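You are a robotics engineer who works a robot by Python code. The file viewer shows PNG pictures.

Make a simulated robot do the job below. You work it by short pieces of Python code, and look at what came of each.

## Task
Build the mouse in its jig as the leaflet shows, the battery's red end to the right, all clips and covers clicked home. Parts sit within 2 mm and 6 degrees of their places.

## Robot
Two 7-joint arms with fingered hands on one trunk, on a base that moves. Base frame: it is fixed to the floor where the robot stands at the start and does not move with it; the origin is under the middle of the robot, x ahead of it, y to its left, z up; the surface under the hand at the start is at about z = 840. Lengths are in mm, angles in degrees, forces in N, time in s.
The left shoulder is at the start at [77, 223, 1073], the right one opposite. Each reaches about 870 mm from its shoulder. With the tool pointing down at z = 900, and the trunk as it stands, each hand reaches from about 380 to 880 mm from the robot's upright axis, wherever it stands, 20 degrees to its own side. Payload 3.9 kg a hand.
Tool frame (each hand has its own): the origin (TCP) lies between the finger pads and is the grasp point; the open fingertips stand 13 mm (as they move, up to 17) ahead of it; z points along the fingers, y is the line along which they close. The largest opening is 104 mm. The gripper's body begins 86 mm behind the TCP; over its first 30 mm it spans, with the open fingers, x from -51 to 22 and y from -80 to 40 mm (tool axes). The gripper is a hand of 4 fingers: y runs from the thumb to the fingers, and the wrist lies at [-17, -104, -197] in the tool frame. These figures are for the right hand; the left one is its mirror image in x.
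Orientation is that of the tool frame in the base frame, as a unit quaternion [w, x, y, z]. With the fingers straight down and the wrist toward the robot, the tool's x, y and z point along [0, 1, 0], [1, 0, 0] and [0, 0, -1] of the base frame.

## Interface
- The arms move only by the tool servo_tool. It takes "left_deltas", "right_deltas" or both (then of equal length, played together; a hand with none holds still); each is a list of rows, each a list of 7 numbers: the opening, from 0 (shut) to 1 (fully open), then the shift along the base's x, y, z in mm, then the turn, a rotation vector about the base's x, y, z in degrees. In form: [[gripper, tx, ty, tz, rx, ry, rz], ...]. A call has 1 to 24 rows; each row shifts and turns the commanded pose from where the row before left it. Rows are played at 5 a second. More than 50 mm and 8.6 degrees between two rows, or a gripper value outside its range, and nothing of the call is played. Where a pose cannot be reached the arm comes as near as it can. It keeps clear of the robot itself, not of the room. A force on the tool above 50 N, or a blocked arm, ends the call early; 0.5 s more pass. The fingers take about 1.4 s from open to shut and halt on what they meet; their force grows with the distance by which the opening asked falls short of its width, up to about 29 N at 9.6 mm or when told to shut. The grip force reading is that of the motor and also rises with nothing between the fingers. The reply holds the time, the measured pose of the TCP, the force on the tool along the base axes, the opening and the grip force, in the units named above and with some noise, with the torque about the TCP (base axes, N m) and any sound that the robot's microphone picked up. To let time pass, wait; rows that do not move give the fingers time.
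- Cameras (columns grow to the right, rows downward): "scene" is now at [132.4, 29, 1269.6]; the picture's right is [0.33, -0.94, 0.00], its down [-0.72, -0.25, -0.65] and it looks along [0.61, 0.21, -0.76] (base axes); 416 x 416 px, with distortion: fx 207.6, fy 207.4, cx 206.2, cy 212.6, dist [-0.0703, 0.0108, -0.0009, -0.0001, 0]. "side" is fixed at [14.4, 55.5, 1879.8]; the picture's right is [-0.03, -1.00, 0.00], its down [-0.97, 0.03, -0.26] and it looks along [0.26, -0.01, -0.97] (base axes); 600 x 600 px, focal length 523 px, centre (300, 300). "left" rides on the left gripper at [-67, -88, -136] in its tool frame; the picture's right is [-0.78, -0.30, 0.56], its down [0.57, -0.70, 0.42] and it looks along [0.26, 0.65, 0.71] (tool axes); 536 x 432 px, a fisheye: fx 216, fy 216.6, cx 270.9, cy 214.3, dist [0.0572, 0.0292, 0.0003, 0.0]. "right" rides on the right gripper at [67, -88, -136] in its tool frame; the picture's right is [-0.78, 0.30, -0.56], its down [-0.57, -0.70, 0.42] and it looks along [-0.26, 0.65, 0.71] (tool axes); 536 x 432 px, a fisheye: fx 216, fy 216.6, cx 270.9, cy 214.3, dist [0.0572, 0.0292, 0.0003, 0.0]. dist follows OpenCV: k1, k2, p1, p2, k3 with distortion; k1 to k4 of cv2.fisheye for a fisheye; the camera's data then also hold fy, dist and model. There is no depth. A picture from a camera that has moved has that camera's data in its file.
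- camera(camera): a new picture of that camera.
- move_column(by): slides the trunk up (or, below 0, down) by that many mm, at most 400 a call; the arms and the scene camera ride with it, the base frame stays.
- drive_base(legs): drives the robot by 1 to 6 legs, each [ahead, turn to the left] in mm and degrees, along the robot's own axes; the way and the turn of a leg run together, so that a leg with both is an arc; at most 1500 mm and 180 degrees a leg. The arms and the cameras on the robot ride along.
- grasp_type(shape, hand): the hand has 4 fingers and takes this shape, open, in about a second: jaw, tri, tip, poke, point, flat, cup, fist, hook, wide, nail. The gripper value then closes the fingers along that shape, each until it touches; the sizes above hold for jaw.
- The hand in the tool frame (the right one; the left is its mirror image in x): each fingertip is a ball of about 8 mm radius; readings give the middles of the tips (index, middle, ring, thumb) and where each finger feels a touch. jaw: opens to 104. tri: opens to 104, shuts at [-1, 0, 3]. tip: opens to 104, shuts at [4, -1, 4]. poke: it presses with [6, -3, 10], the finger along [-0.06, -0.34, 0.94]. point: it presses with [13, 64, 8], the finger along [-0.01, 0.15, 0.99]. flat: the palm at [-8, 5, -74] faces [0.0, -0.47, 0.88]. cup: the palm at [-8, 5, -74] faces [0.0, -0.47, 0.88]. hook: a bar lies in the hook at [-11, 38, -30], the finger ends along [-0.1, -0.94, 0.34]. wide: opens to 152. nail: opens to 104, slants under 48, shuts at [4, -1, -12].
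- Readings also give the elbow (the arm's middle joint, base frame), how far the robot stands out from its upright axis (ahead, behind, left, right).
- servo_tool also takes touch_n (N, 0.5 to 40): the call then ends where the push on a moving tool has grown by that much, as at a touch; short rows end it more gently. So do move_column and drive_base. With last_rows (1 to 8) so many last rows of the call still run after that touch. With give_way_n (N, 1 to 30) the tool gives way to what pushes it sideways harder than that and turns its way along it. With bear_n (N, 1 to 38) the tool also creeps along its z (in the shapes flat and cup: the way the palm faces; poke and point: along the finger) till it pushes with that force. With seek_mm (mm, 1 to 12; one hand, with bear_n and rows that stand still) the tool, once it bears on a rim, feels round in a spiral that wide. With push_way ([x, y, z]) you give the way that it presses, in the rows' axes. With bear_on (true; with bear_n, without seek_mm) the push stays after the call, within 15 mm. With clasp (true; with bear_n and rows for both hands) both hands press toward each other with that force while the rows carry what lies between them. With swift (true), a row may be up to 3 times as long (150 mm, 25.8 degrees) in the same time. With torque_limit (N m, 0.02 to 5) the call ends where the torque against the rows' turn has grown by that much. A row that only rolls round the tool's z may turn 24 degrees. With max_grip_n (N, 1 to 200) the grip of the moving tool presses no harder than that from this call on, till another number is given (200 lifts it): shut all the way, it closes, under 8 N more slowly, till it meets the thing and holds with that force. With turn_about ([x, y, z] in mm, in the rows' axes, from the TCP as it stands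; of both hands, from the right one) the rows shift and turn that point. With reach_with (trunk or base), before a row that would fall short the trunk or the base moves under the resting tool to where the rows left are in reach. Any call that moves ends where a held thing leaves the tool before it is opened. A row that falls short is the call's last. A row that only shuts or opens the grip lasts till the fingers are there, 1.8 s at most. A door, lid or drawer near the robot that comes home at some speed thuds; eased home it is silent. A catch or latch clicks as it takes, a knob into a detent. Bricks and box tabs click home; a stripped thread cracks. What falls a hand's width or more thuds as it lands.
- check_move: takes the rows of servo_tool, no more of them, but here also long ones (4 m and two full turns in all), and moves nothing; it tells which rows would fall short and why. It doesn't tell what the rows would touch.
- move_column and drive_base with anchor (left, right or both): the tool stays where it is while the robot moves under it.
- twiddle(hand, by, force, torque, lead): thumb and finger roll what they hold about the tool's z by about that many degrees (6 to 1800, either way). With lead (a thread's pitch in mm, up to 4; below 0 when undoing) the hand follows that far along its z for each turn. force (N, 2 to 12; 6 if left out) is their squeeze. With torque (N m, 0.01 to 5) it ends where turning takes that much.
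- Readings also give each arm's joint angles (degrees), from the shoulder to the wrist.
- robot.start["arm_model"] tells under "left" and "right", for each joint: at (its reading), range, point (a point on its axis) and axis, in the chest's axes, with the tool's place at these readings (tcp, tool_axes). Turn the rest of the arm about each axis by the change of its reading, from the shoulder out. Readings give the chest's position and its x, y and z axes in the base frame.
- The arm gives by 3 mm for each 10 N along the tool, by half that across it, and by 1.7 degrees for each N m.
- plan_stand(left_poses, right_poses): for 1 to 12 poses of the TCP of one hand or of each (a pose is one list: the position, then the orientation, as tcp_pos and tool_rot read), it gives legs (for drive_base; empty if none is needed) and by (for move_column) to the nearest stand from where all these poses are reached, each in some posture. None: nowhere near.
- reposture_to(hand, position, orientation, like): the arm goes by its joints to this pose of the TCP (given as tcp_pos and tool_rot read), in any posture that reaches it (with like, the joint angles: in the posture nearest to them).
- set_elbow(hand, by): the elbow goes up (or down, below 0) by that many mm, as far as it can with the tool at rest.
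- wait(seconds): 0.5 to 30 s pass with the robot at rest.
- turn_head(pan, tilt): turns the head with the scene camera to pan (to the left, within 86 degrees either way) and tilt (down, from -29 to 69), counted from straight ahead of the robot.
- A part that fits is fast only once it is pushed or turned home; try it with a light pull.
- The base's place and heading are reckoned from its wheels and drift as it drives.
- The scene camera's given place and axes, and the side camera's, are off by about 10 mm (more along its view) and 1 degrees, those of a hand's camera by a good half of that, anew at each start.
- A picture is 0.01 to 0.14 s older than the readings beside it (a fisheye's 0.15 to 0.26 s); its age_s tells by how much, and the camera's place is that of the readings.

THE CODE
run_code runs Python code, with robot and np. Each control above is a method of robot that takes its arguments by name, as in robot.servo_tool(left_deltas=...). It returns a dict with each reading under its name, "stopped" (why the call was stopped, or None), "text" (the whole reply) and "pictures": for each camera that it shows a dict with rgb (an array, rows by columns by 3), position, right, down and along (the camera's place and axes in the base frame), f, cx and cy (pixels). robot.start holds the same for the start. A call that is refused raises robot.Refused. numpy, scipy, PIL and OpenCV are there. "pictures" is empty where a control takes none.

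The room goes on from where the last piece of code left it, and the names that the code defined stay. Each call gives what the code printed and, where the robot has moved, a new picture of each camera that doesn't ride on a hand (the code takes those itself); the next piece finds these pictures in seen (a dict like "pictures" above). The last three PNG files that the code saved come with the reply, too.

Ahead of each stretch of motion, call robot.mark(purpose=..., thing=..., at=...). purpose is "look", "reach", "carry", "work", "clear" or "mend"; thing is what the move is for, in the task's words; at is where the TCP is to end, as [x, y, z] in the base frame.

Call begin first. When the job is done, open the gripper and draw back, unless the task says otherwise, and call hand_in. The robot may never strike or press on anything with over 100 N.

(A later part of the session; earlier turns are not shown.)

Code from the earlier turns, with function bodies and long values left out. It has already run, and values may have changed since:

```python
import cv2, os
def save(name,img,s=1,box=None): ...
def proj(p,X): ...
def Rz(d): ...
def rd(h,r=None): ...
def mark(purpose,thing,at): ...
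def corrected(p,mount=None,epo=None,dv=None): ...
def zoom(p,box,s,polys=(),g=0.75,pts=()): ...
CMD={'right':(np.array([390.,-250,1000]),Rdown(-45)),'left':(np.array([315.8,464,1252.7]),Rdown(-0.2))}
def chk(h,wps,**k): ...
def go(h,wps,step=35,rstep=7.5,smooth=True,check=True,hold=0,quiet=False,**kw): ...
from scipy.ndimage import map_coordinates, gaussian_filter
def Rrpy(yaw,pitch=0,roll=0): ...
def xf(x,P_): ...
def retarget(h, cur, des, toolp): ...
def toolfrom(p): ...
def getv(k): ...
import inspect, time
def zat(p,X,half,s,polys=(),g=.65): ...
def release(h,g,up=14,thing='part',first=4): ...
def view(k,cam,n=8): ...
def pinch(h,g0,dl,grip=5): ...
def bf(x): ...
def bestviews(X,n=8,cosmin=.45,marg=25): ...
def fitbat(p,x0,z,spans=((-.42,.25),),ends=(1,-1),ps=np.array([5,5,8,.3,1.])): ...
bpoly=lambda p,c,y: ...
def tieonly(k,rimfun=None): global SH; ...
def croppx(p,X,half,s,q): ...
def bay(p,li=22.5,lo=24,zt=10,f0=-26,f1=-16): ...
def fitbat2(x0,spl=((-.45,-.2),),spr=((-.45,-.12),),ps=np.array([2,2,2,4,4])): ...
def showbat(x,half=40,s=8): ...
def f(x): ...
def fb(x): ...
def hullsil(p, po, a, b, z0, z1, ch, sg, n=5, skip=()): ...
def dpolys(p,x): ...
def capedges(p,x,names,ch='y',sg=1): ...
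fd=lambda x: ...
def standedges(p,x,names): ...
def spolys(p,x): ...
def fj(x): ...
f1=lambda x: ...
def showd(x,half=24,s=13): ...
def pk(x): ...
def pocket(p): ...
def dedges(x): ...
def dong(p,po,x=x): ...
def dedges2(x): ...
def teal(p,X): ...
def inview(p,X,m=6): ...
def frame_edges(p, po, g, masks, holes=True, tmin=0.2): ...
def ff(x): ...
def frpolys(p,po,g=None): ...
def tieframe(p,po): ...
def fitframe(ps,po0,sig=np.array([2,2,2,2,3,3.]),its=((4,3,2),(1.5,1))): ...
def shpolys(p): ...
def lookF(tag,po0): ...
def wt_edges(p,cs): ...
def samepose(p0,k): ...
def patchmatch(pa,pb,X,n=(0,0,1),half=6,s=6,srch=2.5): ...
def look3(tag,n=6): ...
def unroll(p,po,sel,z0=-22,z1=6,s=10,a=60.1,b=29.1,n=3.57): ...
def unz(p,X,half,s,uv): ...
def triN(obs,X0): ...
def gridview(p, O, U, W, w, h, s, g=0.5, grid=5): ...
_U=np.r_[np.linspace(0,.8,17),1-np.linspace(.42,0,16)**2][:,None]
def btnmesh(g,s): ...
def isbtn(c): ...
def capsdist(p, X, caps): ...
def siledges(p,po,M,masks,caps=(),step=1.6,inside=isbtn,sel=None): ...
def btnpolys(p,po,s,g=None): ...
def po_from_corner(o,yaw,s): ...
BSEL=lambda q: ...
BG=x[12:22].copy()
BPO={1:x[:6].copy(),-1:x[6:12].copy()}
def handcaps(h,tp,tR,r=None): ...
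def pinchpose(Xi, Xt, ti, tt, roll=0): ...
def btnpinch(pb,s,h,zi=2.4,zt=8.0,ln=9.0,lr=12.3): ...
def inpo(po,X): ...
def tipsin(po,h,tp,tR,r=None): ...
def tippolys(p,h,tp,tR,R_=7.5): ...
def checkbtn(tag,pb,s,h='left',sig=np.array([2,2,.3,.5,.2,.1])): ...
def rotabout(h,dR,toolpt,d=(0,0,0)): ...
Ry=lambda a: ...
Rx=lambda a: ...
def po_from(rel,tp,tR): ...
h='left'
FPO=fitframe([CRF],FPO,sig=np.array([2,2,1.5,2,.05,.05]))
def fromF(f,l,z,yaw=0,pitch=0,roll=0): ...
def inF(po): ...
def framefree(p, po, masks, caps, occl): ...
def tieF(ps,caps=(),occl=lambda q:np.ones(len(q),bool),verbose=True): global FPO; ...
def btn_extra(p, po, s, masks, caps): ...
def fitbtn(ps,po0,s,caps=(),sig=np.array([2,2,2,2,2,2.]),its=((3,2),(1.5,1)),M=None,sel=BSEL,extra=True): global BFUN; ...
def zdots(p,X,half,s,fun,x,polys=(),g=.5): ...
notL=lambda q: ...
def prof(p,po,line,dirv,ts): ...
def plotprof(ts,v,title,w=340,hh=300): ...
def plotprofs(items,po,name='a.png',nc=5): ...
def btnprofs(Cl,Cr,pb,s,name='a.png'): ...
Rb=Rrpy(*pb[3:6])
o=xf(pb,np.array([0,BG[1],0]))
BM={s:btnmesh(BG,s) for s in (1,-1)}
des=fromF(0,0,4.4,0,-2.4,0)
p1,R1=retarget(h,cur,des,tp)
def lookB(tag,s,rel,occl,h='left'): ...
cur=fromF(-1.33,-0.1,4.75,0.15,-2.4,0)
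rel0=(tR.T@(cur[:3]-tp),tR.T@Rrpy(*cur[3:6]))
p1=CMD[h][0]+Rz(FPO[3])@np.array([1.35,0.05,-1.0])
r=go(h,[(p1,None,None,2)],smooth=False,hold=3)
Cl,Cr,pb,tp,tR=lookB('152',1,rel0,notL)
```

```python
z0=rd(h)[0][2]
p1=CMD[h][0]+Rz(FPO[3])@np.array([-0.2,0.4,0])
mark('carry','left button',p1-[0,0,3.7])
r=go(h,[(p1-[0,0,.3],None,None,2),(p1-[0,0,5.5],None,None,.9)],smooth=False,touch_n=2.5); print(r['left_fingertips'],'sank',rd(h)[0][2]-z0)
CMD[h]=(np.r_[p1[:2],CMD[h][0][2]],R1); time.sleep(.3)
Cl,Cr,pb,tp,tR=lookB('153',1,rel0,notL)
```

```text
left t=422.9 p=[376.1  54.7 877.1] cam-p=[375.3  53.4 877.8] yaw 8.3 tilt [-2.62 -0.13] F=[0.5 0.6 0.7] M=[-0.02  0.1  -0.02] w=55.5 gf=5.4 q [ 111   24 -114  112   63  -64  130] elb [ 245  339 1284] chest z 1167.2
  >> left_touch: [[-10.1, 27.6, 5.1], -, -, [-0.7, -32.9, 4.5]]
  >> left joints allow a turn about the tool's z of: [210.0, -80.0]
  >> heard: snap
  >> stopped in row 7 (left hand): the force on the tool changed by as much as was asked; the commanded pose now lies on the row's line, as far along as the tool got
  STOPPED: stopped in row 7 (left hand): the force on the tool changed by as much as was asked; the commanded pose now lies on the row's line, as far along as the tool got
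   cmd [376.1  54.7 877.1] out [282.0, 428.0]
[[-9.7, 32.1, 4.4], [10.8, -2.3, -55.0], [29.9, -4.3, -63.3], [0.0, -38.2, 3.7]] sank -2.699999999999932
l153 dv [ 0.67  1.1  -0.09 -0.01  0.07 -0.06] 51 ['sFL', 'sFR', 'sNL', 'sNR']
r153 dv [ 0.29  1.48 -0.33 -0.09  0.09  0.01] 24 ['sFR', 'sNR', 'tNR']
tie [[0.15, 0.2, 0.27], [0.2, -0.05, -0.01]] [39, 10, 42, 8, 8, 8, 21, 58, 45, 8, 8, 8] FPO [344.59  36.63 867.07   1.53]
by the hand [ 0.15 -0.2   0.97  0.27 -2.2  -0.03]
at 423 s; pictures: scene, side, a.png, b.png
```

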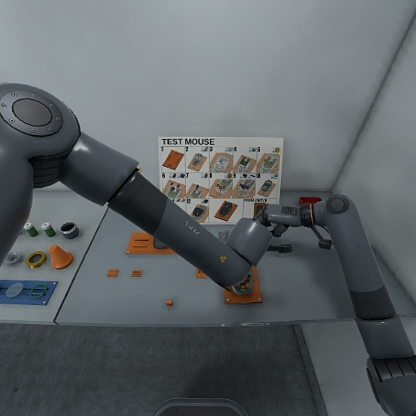

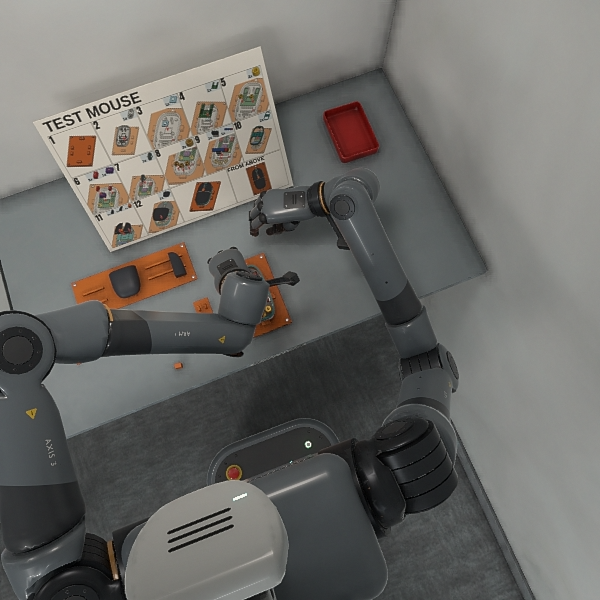

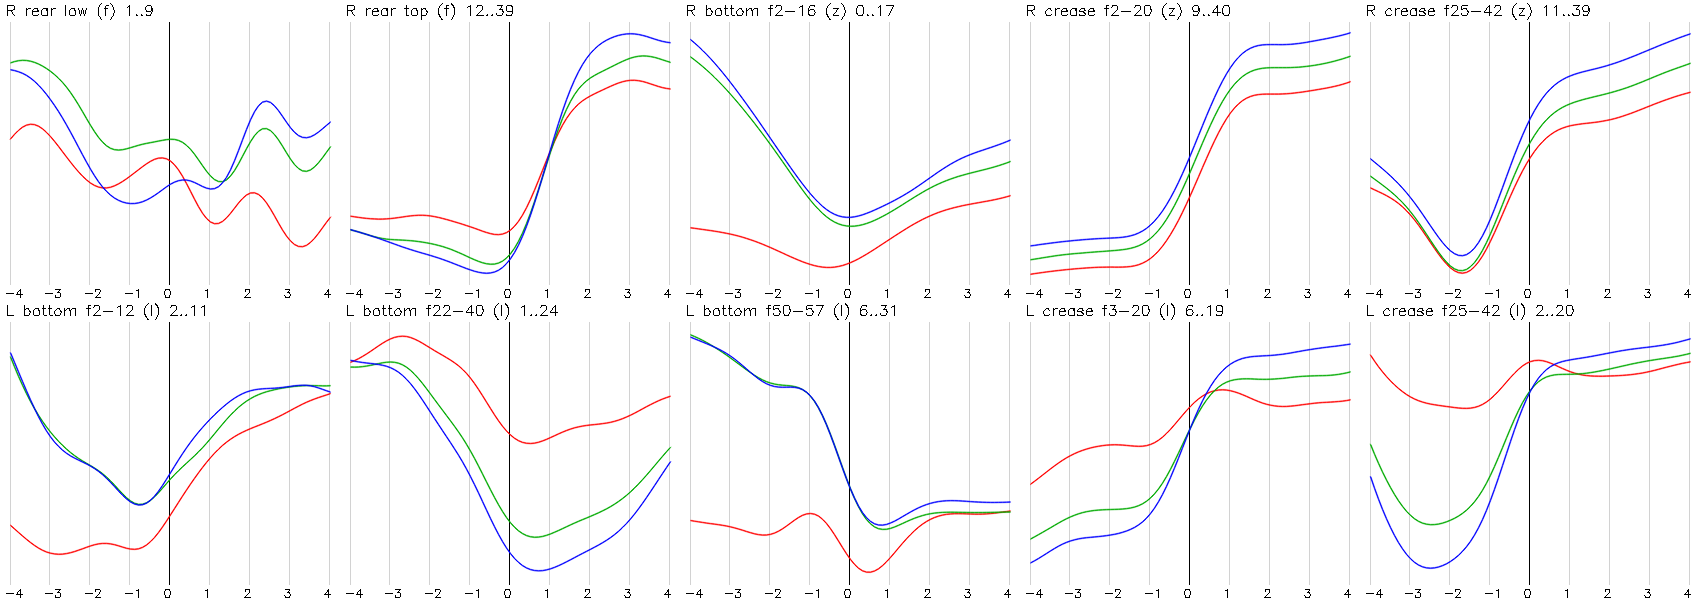

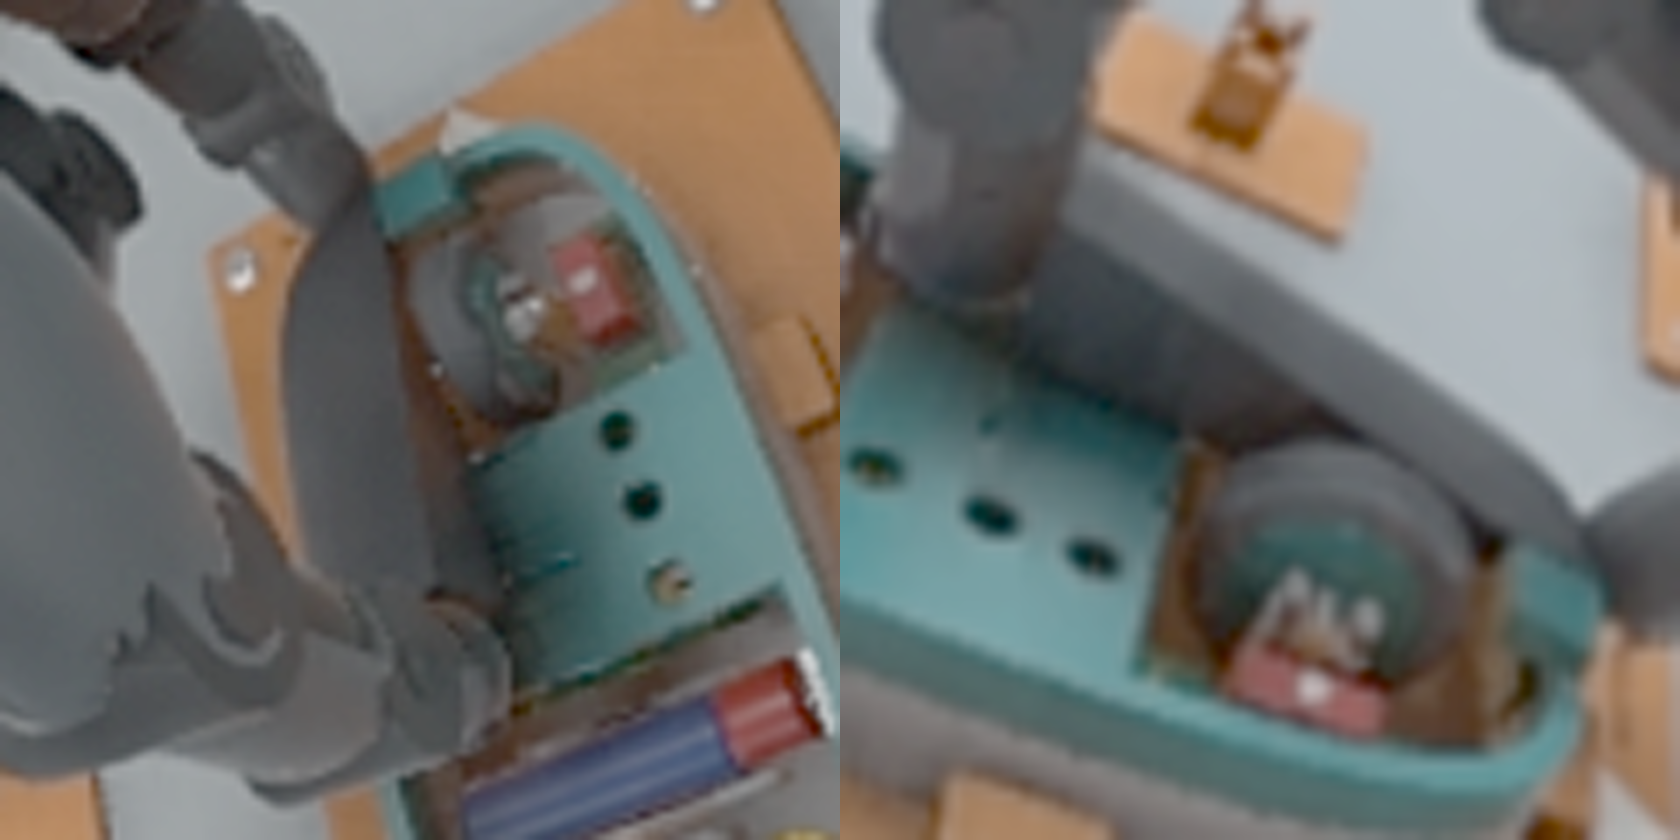

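```python
CMD[h]=(np.r_[p1[:2],CMD[h][0][2]+1],R1)
c=release('left',.63,up=18,thing='left button',first=4); time.sleep(.3)
ps=look3('154',10); tp,tR=toolfrom(ps[0]); caps=handcaps(h,tp,tR); Cl,Cr=tieF(ps,caps,notL)
p0=fromF(0,0,0.5,0,-0.5,0)
pb=fitbtn([Cl,Cr],p0,1,caps,sig=np.array([1,1,1.5,1,2,1.])); print(inF(pb))
p0=fromF(0,0,0,0,0,0); btnprofs(Cl,Cr,p0,1); X=xf(p0,np.array([25,8,2.]))
save('b.png',np.hstack([zat(Cl,X,60,7,g=.45),zat(Cr,X,42,10,g=.45)])); save('c.png',np.hstack([zat(Cl,X,60,7,btnpolys(Cl,p0,1),g=.45),zat(Cr,X,42,10,btnpolys(Cr,p0,1),g=.45)]))
```

```text
left t=424.6 p=[375.7  54.1 895. ] cam-p=[376.9  53.2 894.9] yaw 8.3 tilt [-2.39 -0.11] F=[ 0.9  0.4 -1.1] M=[-0.   -0.01 -0.01] w=67.5 gf=0.0 q [ 112   25 -113  113   65  -64  128] elb [ 245  345 1294] chest z 1167.2
  >> left joints allow a turn about the tool's z of: [210.0, -80.0]
l154 dv [-0.38  0.88  0.06 -0.05  0.03 -0.07] 50 ['sFL', 'sFR', 'sNL', 'sNR']
r154 dv [-0.08  1.32 -0.05 -0.08  0.08  0.02] 24 ['sFR', 'sNR', 'tNR']
tie [[-0.06, 0.19, 0.19], [0.12, 0.15, -0.15]] [39, 9, 42, 8, 8, 8, 21, 58, 45, 8, 8, 8, 8] FPO [344.56  36.46 867.07   1.44]
x [345.2   35.92 868.04   2.19  -1.01  -0.4 ] 
sd [0.19 0.23 0.24 0.4  0.38 0.37]
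edges [(31, 31, 0.13), (11, 11, 0.71), (14, 14, 0.19), (29, 30, 0.24), (26, 26, 0.11), (14, 14, 0.38)]
[ 0.63 -0.55  0.96  0.75 -1.01 -0.4 ]
at 425 s; pictures: scene, side, a.png, b.png, c.png
```

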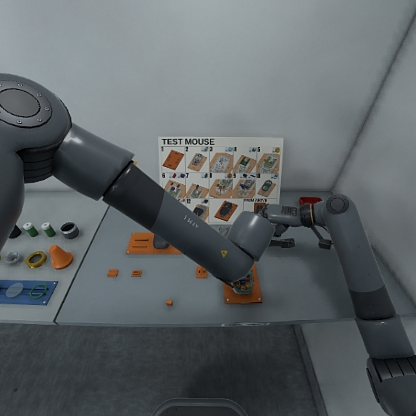

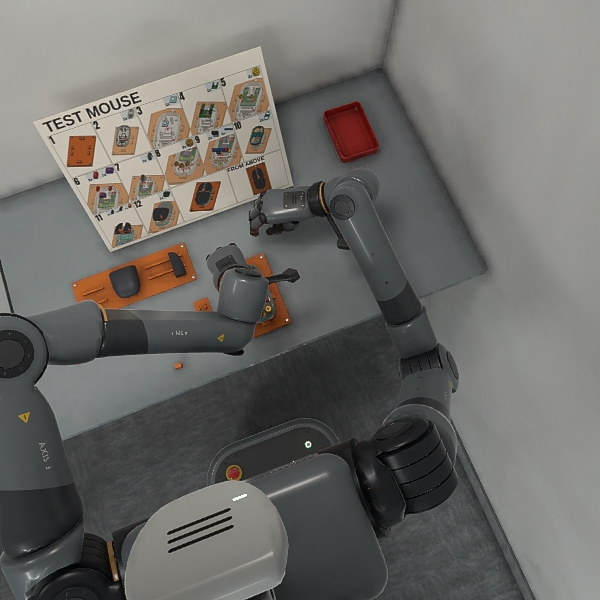

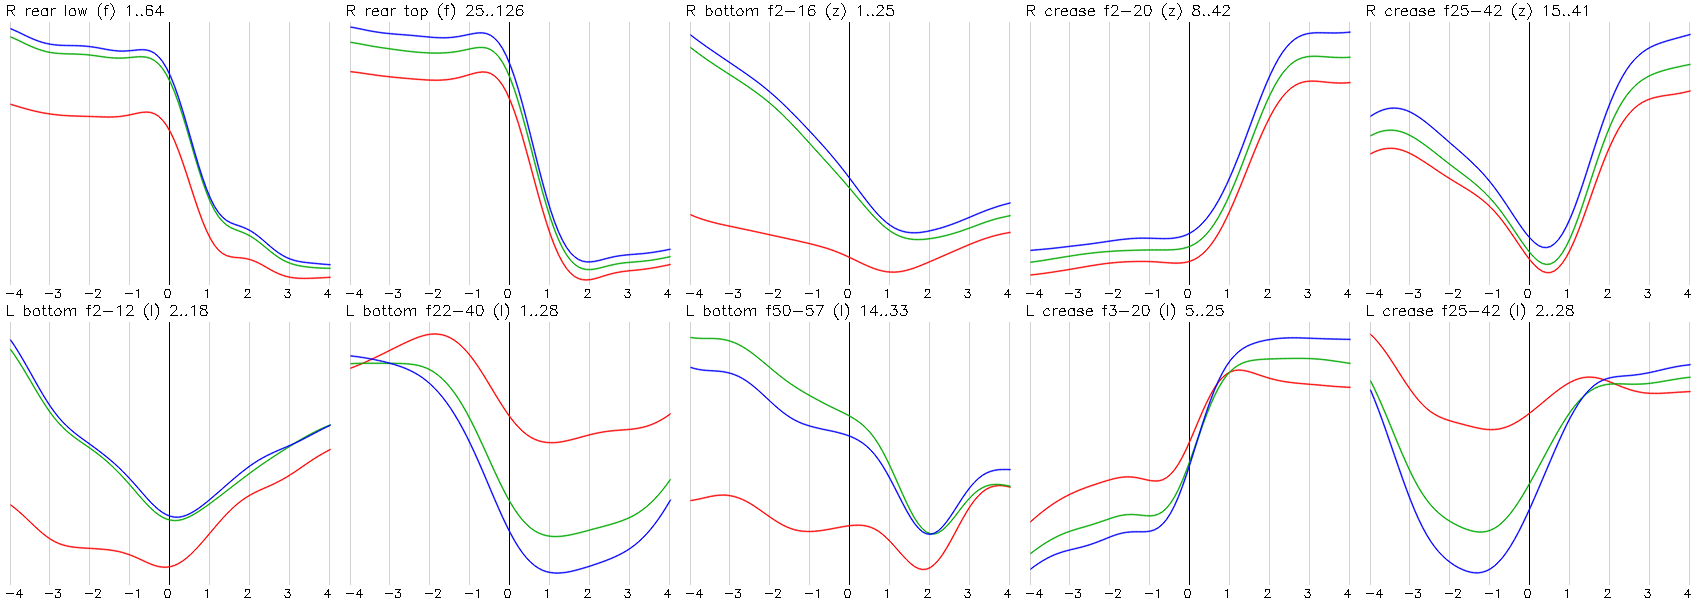

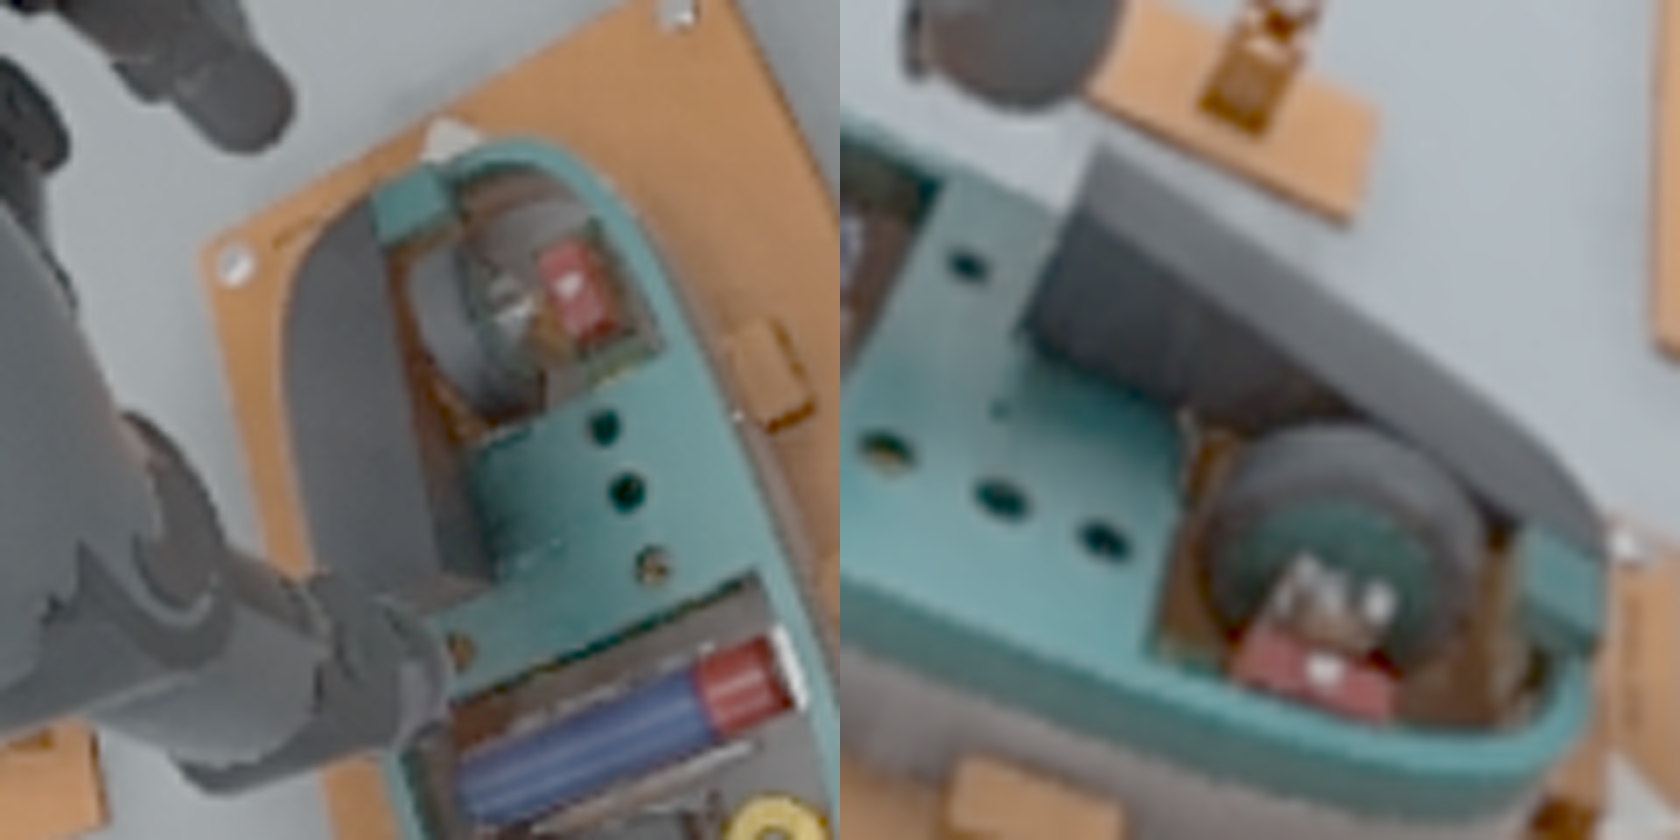

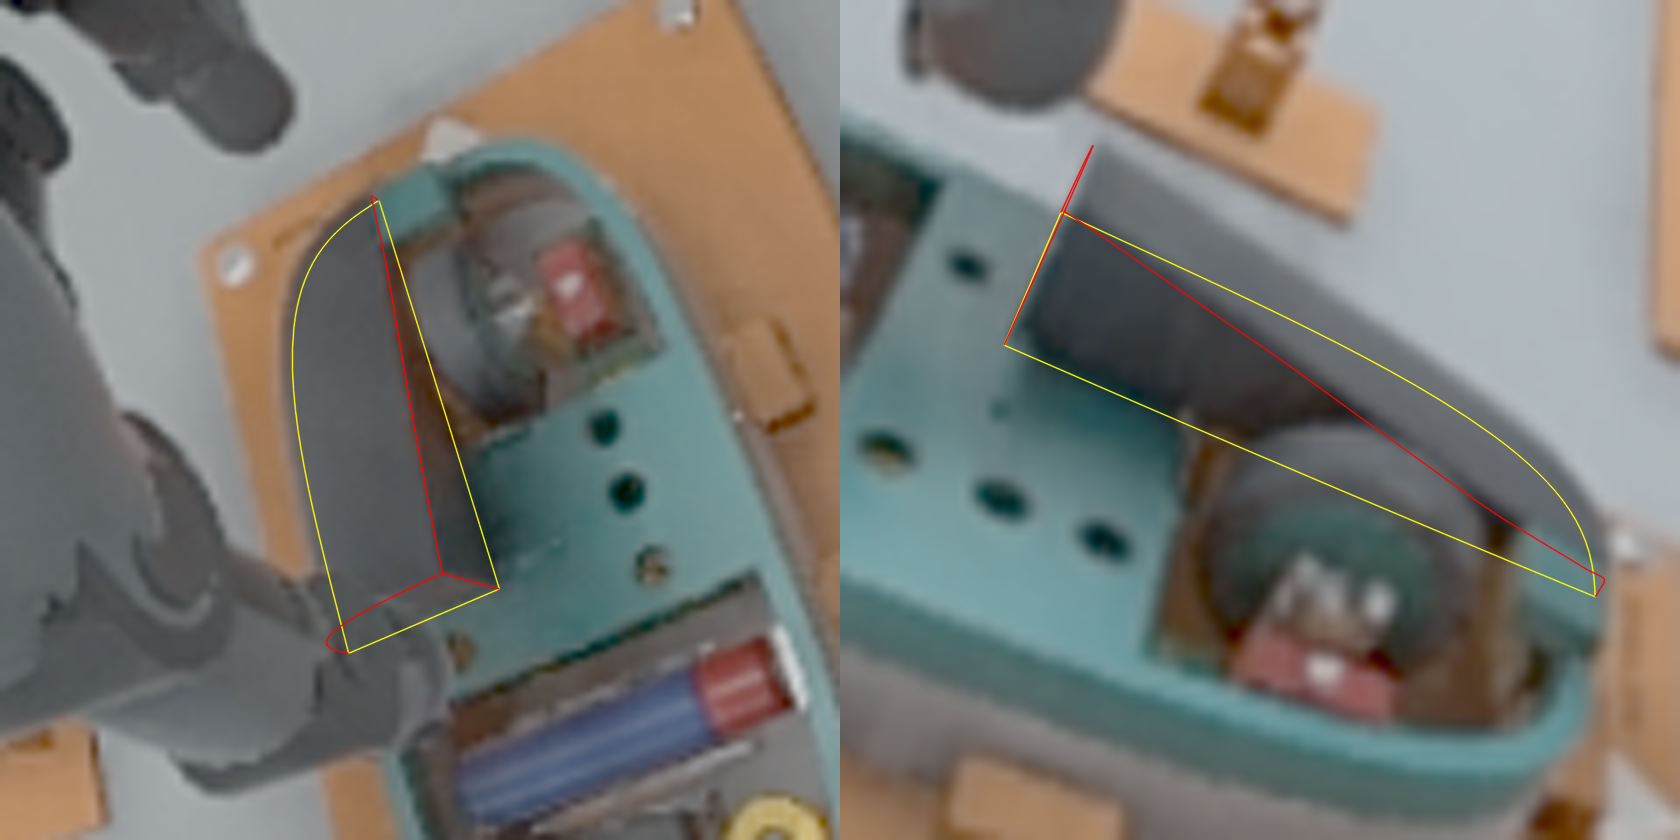

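```python
box=np.array([0,0,0,0]); c_=np.round(proj(Cr,xf(FPO,np.array([28,8,6.])))).astype(int); box=np.r_[c_-[42,32],c_+[42,32]]
ims=[zoom(corrected(getv(k)),box,10,[],.45) for k in ('r152','r153','r154')]
d=np.clip(128+6*(getv('r154')['rgb'].astype(float)-getv('r153')['rgb']),0,255).astype(np.uint8); q=dict(Cr); q['rgb']=d
save('a.png',np.vstack([np.hstack(ims[:2]),np.hstack([ims[2],zoom(q,box,10,[],1.)])]))
XC=np.array([470,277,860.]); bv=bestviews(XC,12,marg=45); print(bv)
ks=[k for _,k,_ in bv[:8]]
ims=[]
for k in ks:
    p=corrected(getv(k)); half=int(np.clip(52*216/np.linalg.norm(XC-p['position']),30,150)); im=cv2.resize(zat(p,XC,half,6,g=.55),(450,450),interpolation=cv2.INTER_AREA); cv2.putText(im,k,(5,20),0,.7,(255,255,255),2); ims.append(im)
save('b.png',np.vstack([np.hstack(ims[:4]),np.hstack(ims[4:8])]))
```

```text
[(142, 'l89', [423, 342, 977]), (165, 'l27', [368, 262, 989]), (188, 'l26', [368, 260, 1017]), (190, 'l85', [336, 343, 977]), (213, 'l1', [447, 236, 1068]), (223, 'l147', [382, 131, 1005]), (246, 'l145', [375, 134, 1036]), (282, 'r62', [278, 110, 983]), (284, 'l125', [260, 418, 989]), (294, 'r70', [293, 96, 1008]), (304, 'r118', [250, 106, 983]), (331, 'l20', [222, 122, 1016])]
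at 425 s; pictures: a.png, b.png
```

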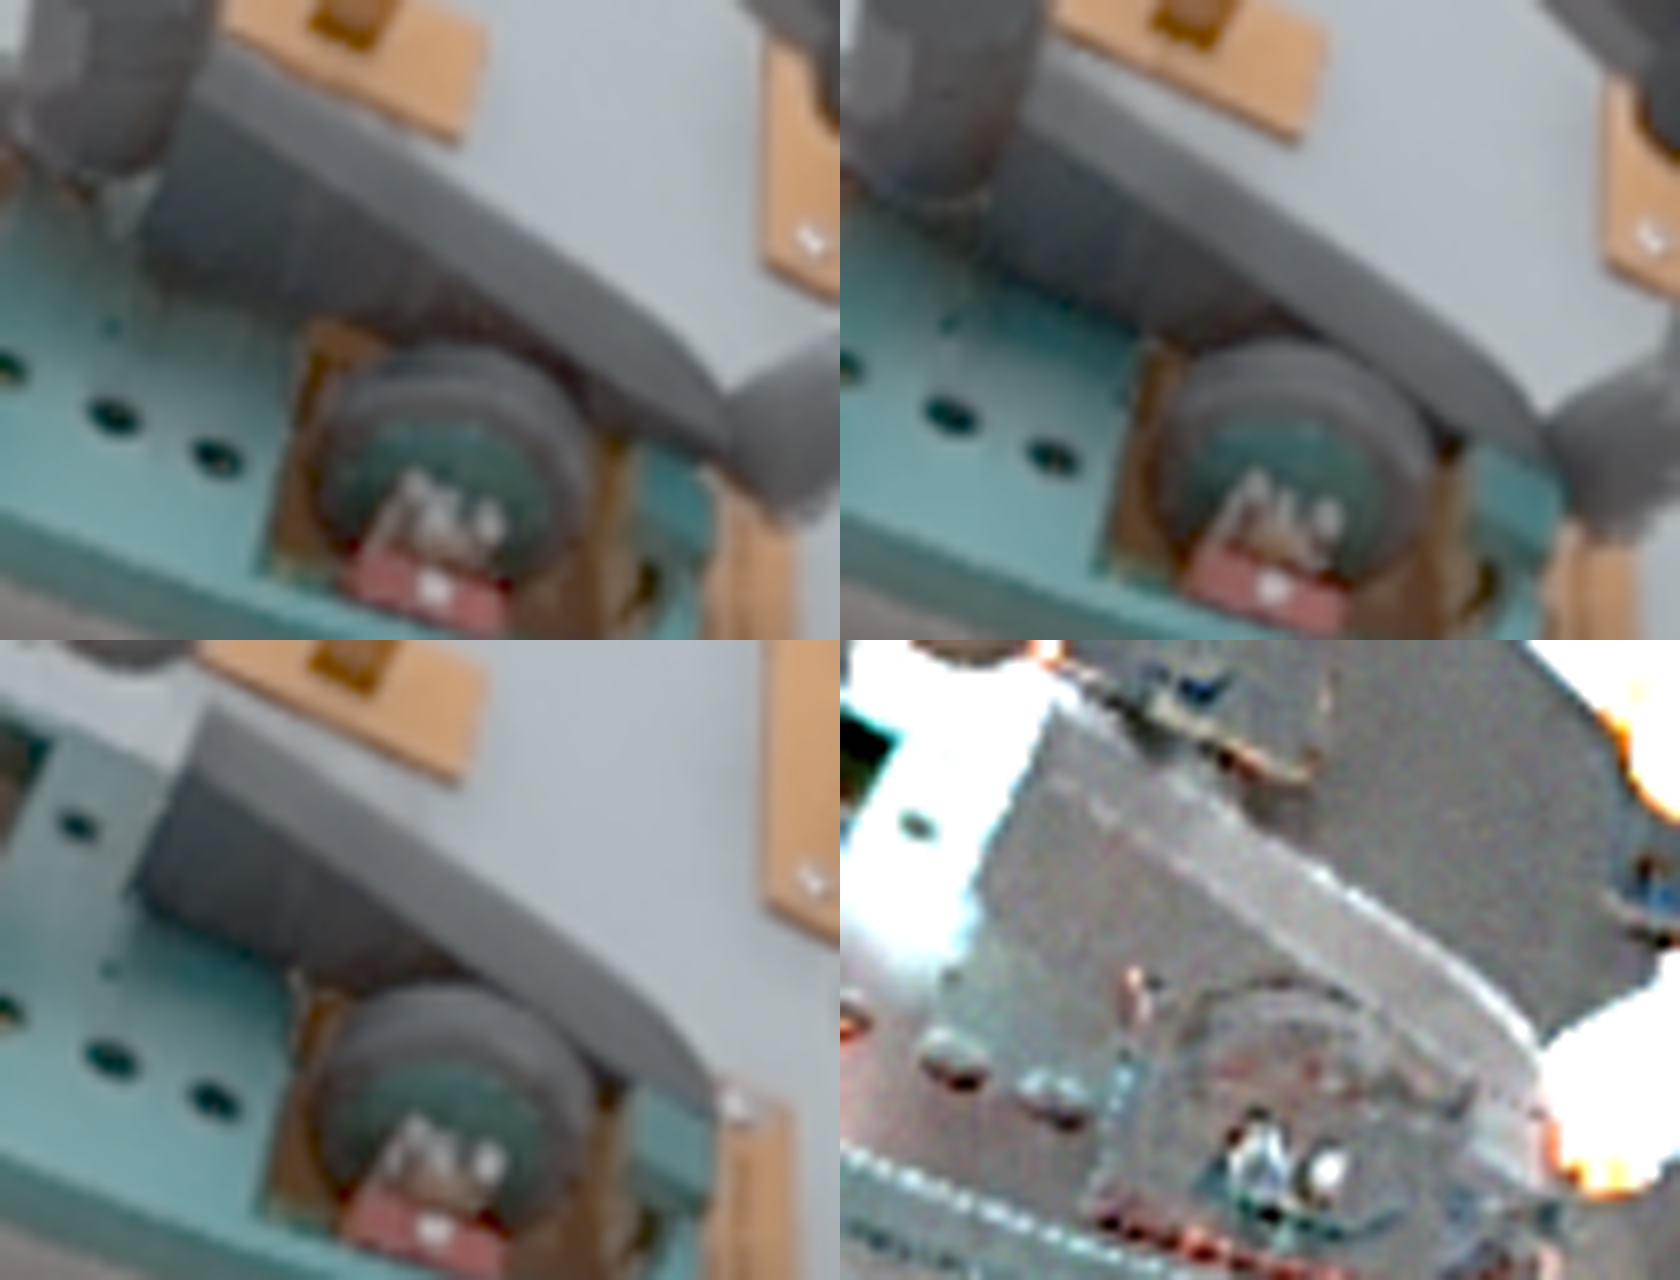

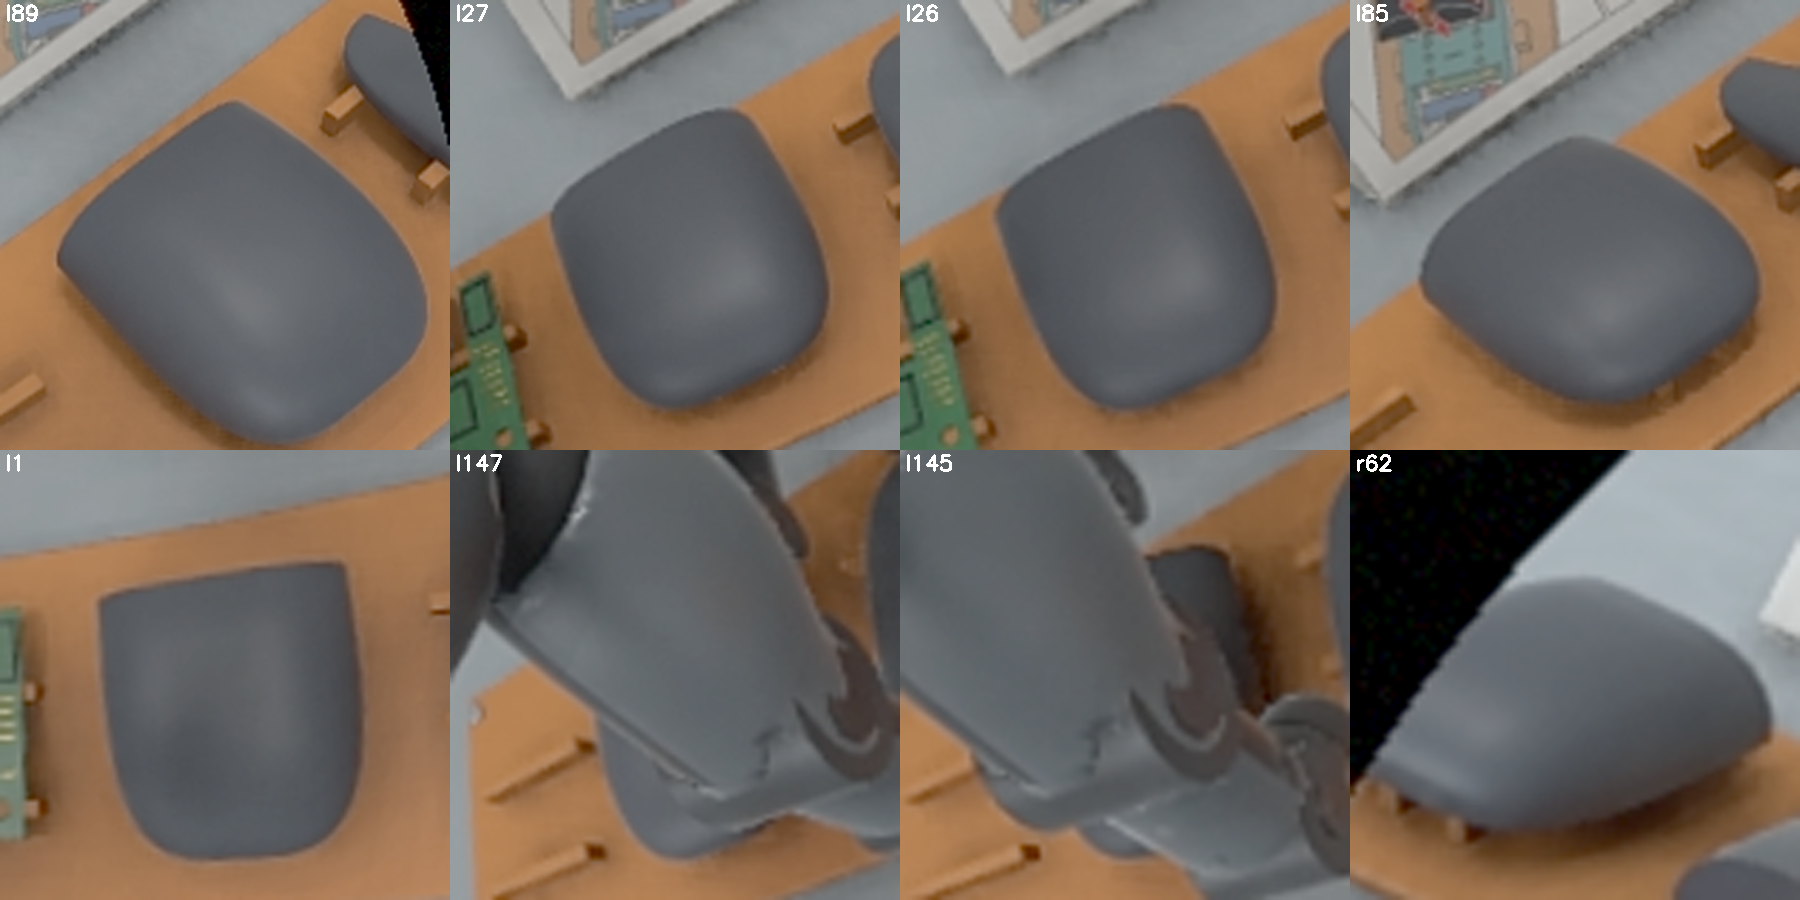

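```python
BSEAT_L=inF(pb)
# right button on the rack, with the trimmed model
pb=fitbtn([corrected(getv(k)) for k in ('l145','l147','l148')],BPO[-1]+[0,0,.4,0,0,0],-1,sig=np.array([1,1,.3,1,.1,.1]),extra=False); BPO[-1]=pb.copy()
Tg,Rg,a=btnpinch(pb,-1,h,zi=1.8,zt=8.9,ln=9.2,lr=12.8); print(Tg,a)
tgt=Tg+[1.2,-1.5,0]; c=CMD[h][0].copy()
wps=[(c+[8,6,9],None,None),(tgt+[-10,-14,42],Rg,.635),(tgt+[0,0,24],Rg,None,18),(tgt+[0,0,8],Rg,None,8)]
if chk(h,wps):
    mark('reach','right button',Tg); r=go(h,wps,hold=3); print(r['left_fingertips'])
    Cl,Cr,pb,tp,tR=checkbtn('155',pb,-1)
```

```text
x [435.73 183.03 851.88   0.89  -1.03  -0.2 ] 
sd [0.11 0.08 0.22 0.14 0.09 0.1 ]
edges [(73, 73, 0.12), (73, 73, 0.13), (73, 73, 0.12)]
[465.66840136 177.49336352 861.20518906] [10.96955517  3.81139359]
10 rows: every row is in reach
left t=427.3 p=[464.8 178.  867.5] cam-p=[463.4 178.  868.2] yaw 10.9 tilt [-3.54 -0.42] F=[ 0.3 -0.3  0.2] M=[ 0.02 -0.01 -0.04] w=67.4 gf=0.0 q [ 106   40 -122  109   58  -53  118] elb [ 242  429 1280] chest z 1167.3
  >> left_mean force: [0.22, -0.35, 0.04]
  >> right_mean force: [-0.12, 0.16, -0.06]
  >> left joints allow a turn about the tool's z of: [160.0, -120.0]
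   cmd [466.9 176.  869.2] out [351.0, 428.0]
[[-10.2, 39.4, 3.9], [11.6, -3.8, -45.5], [31.2, -6.8, -54.4], [-0.4, -41.7, 3.4]]
l155 dv [ 1.74 -0.24 -0.    0.06  0.03 -0.1 ] 41 ['sFL', 'sFR', 'tFR', 'tNR']
r155 dv [ 0.12  1.55 -0.07 -0.09  0.09  0.02] 22 ['sFR', 'sNR', 'tNR']
x [435.7  182.76 851.93   1.19  -0.98  -0.21] 
sd [0.18 0.18 0.27 0.24 0.18 0.1 ]
edges [(60, 60, 0.13)]
tips in button [[69.8, -9.1, 8.7], [-11.5, -13.0, 15.7]]
at 427 s; pictures: scene, side, a.png, b.png
```

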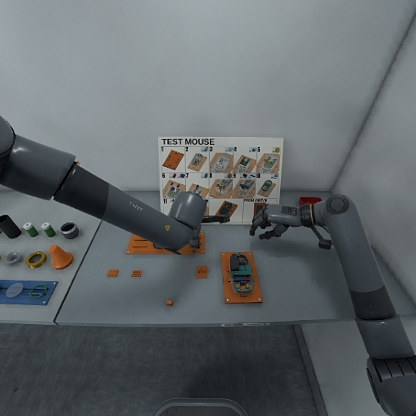

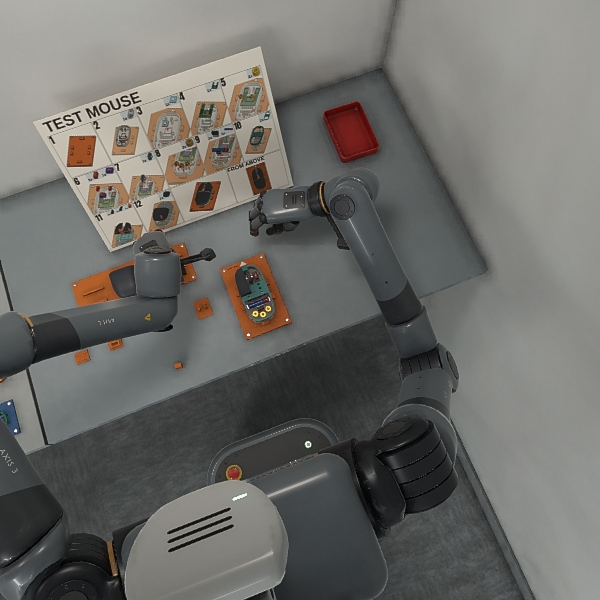

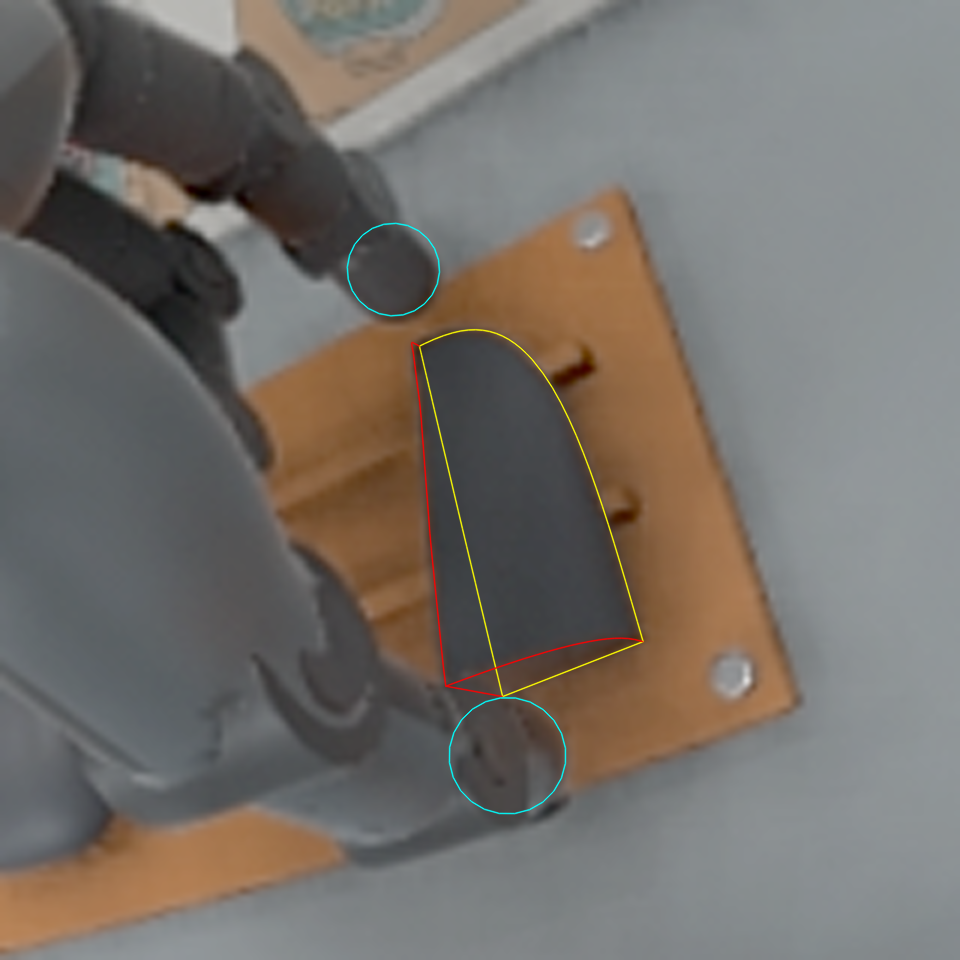

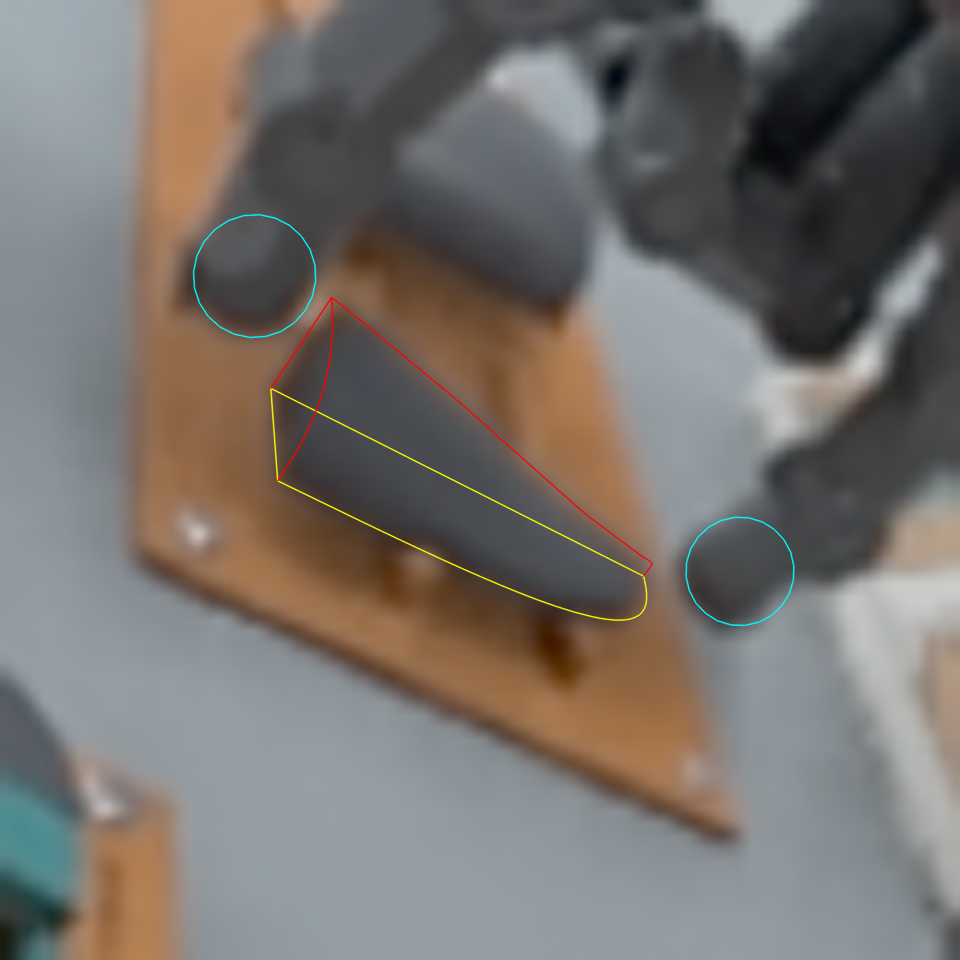

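```python
tgt=CMD[h][0]+Rz(pb[3])@np.array([1.1,-0.5,0])
mark('reach','right button',tgt-[0,0,7.5])
r=go(h,[(tgt-[0,0,4],None,.6,2.5),(tgt-[0,0,12],None,.6,1.25)],smooth=False,touch_n=2.5); CMD[h]=(np.r_[tgt[:2],rd(h)[0][2]],Rg)
print(r['left_fingertips']); time.sleep(.3)
Cl=view('l156','left'); tp,tR=toolfrom(Cl); pb=fitbtn([Cl],pb,-1,handcaps(h,tp,tR),sig=np.array([2,2,.3,.5,.2,.1]),extra=False); T_=tipsin(pb,h,tp,tR); print(T_)
if r['stopped'] and T_[0,2]<2.6 and abs(T_[0,1]+9.5)<1.6 and abs(T_[:,0].mean()-29.8)<1.6:
    r=pinch(h,.6,(0.2,0,0.3),grip=5)
    Cl,Cr,pb,tp,tR=checkbtn('157',pb,-1,sig=np.array([2,2,.5,2,.7,1.5]))
```

```text
left t=429.6 p=[466.6 176.5 859.5] cam-p=[465.8 176.5 860.1] yaw 10.8 tilt [-3.52 -0.3 ] F=[-0.5 -0.8  0.6] M=[ 0.01 -0.01 -0.02] w=64.7 gf=0.1 q [ 105   39 -122  108   57  -53  119] elb [ 242  426 1275] chest z 1167.3
  >> left_touch: [[-14.4, 40.2, 13.0], -, -, -]
  >> left joints allow a turn about the tool's z of: [160.0, -120.0]
  >> stopped in row 9 (left hand): the force on the tool changed by as much as was asked; the commanded pose now lies on the row's line, as far along as the tool got
  STOPPED: stopped in row 9 (left hand): the force on the tool changed by as much as was asked; the commanded pose now lies on the row's line, as far along as the tool got
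   cmd [466.6 176.5 859.5] out [349.0, 428.0]
[[-10.8, 37.5, 3.0], [11.6, -3.8, -45.5], [31.2, -6.8, -54.4], [0.1, -39.8, 3.5]]
l156 dv [ 0.59  0.38  0.39 -0.06 -0.05  0.08] 40 ['sFL', 'sFR', 'tFR', 'tNR']
x [435.54 182.63 852.01   1.36  -0.98  -0.21] 
sd [0.22 0.19 0.28 0.25 0.19 0.1 ]
edges [(47, 47, 0.13)]
[[ 69.2 -11.    1.9]
 [ -8.6 -13.    7.4]]
left t=430.8 p=[465.8 178.7 858.5] cam-p=[465.6 178.3 860.1] yaw 10.8 tilt [-3.59 -0.21] F=[-0.3 -0.2 -0.1] M=[-0.01 -0.02  0.01] w=56.7 gf=4.8 q [ 105   39 -122  108   57  -53  119] elb [ 244  427 1275] chest z 1167.3
  >> left_mean force: [0.21, -0.18, 0.89]
  >> left_touch: [[-8.0, 27.6, 5.0], -, -, [-0.5, -31.4, 3.2]]
  >> right_mean force: [-0.04, 0.03, -0.21]
  >> left joints allow a turn about the tool's z of: [160.0, -120.0]
[[-10.4, 32.7, 4.2], [-0.4, -37.8, 2.8]]
l157 dv [ 0.88 -0.28  0.65 -0.13 -0.03  0.03] 40 ['sFL', 'sFR', 'tFR', 'tNR']
r157 dv [ 0.1   1.44 -0.14 -0.09  0.09  0.02] 22 ['sFR', 'sNR', 'tNR']
x [434.62 182.5  852.21   1.51  -0.88  -0.31] 
sd [0.35 0.4  0.46 0.35 0.61 1.41]
edges [(42, 42, 0.12)]
tips in button [[65.4, -10.6, 1.1], [-5.5, -12.2, 8.0]]
at 431 s; pictures: scene, side, a.png, b.png
```

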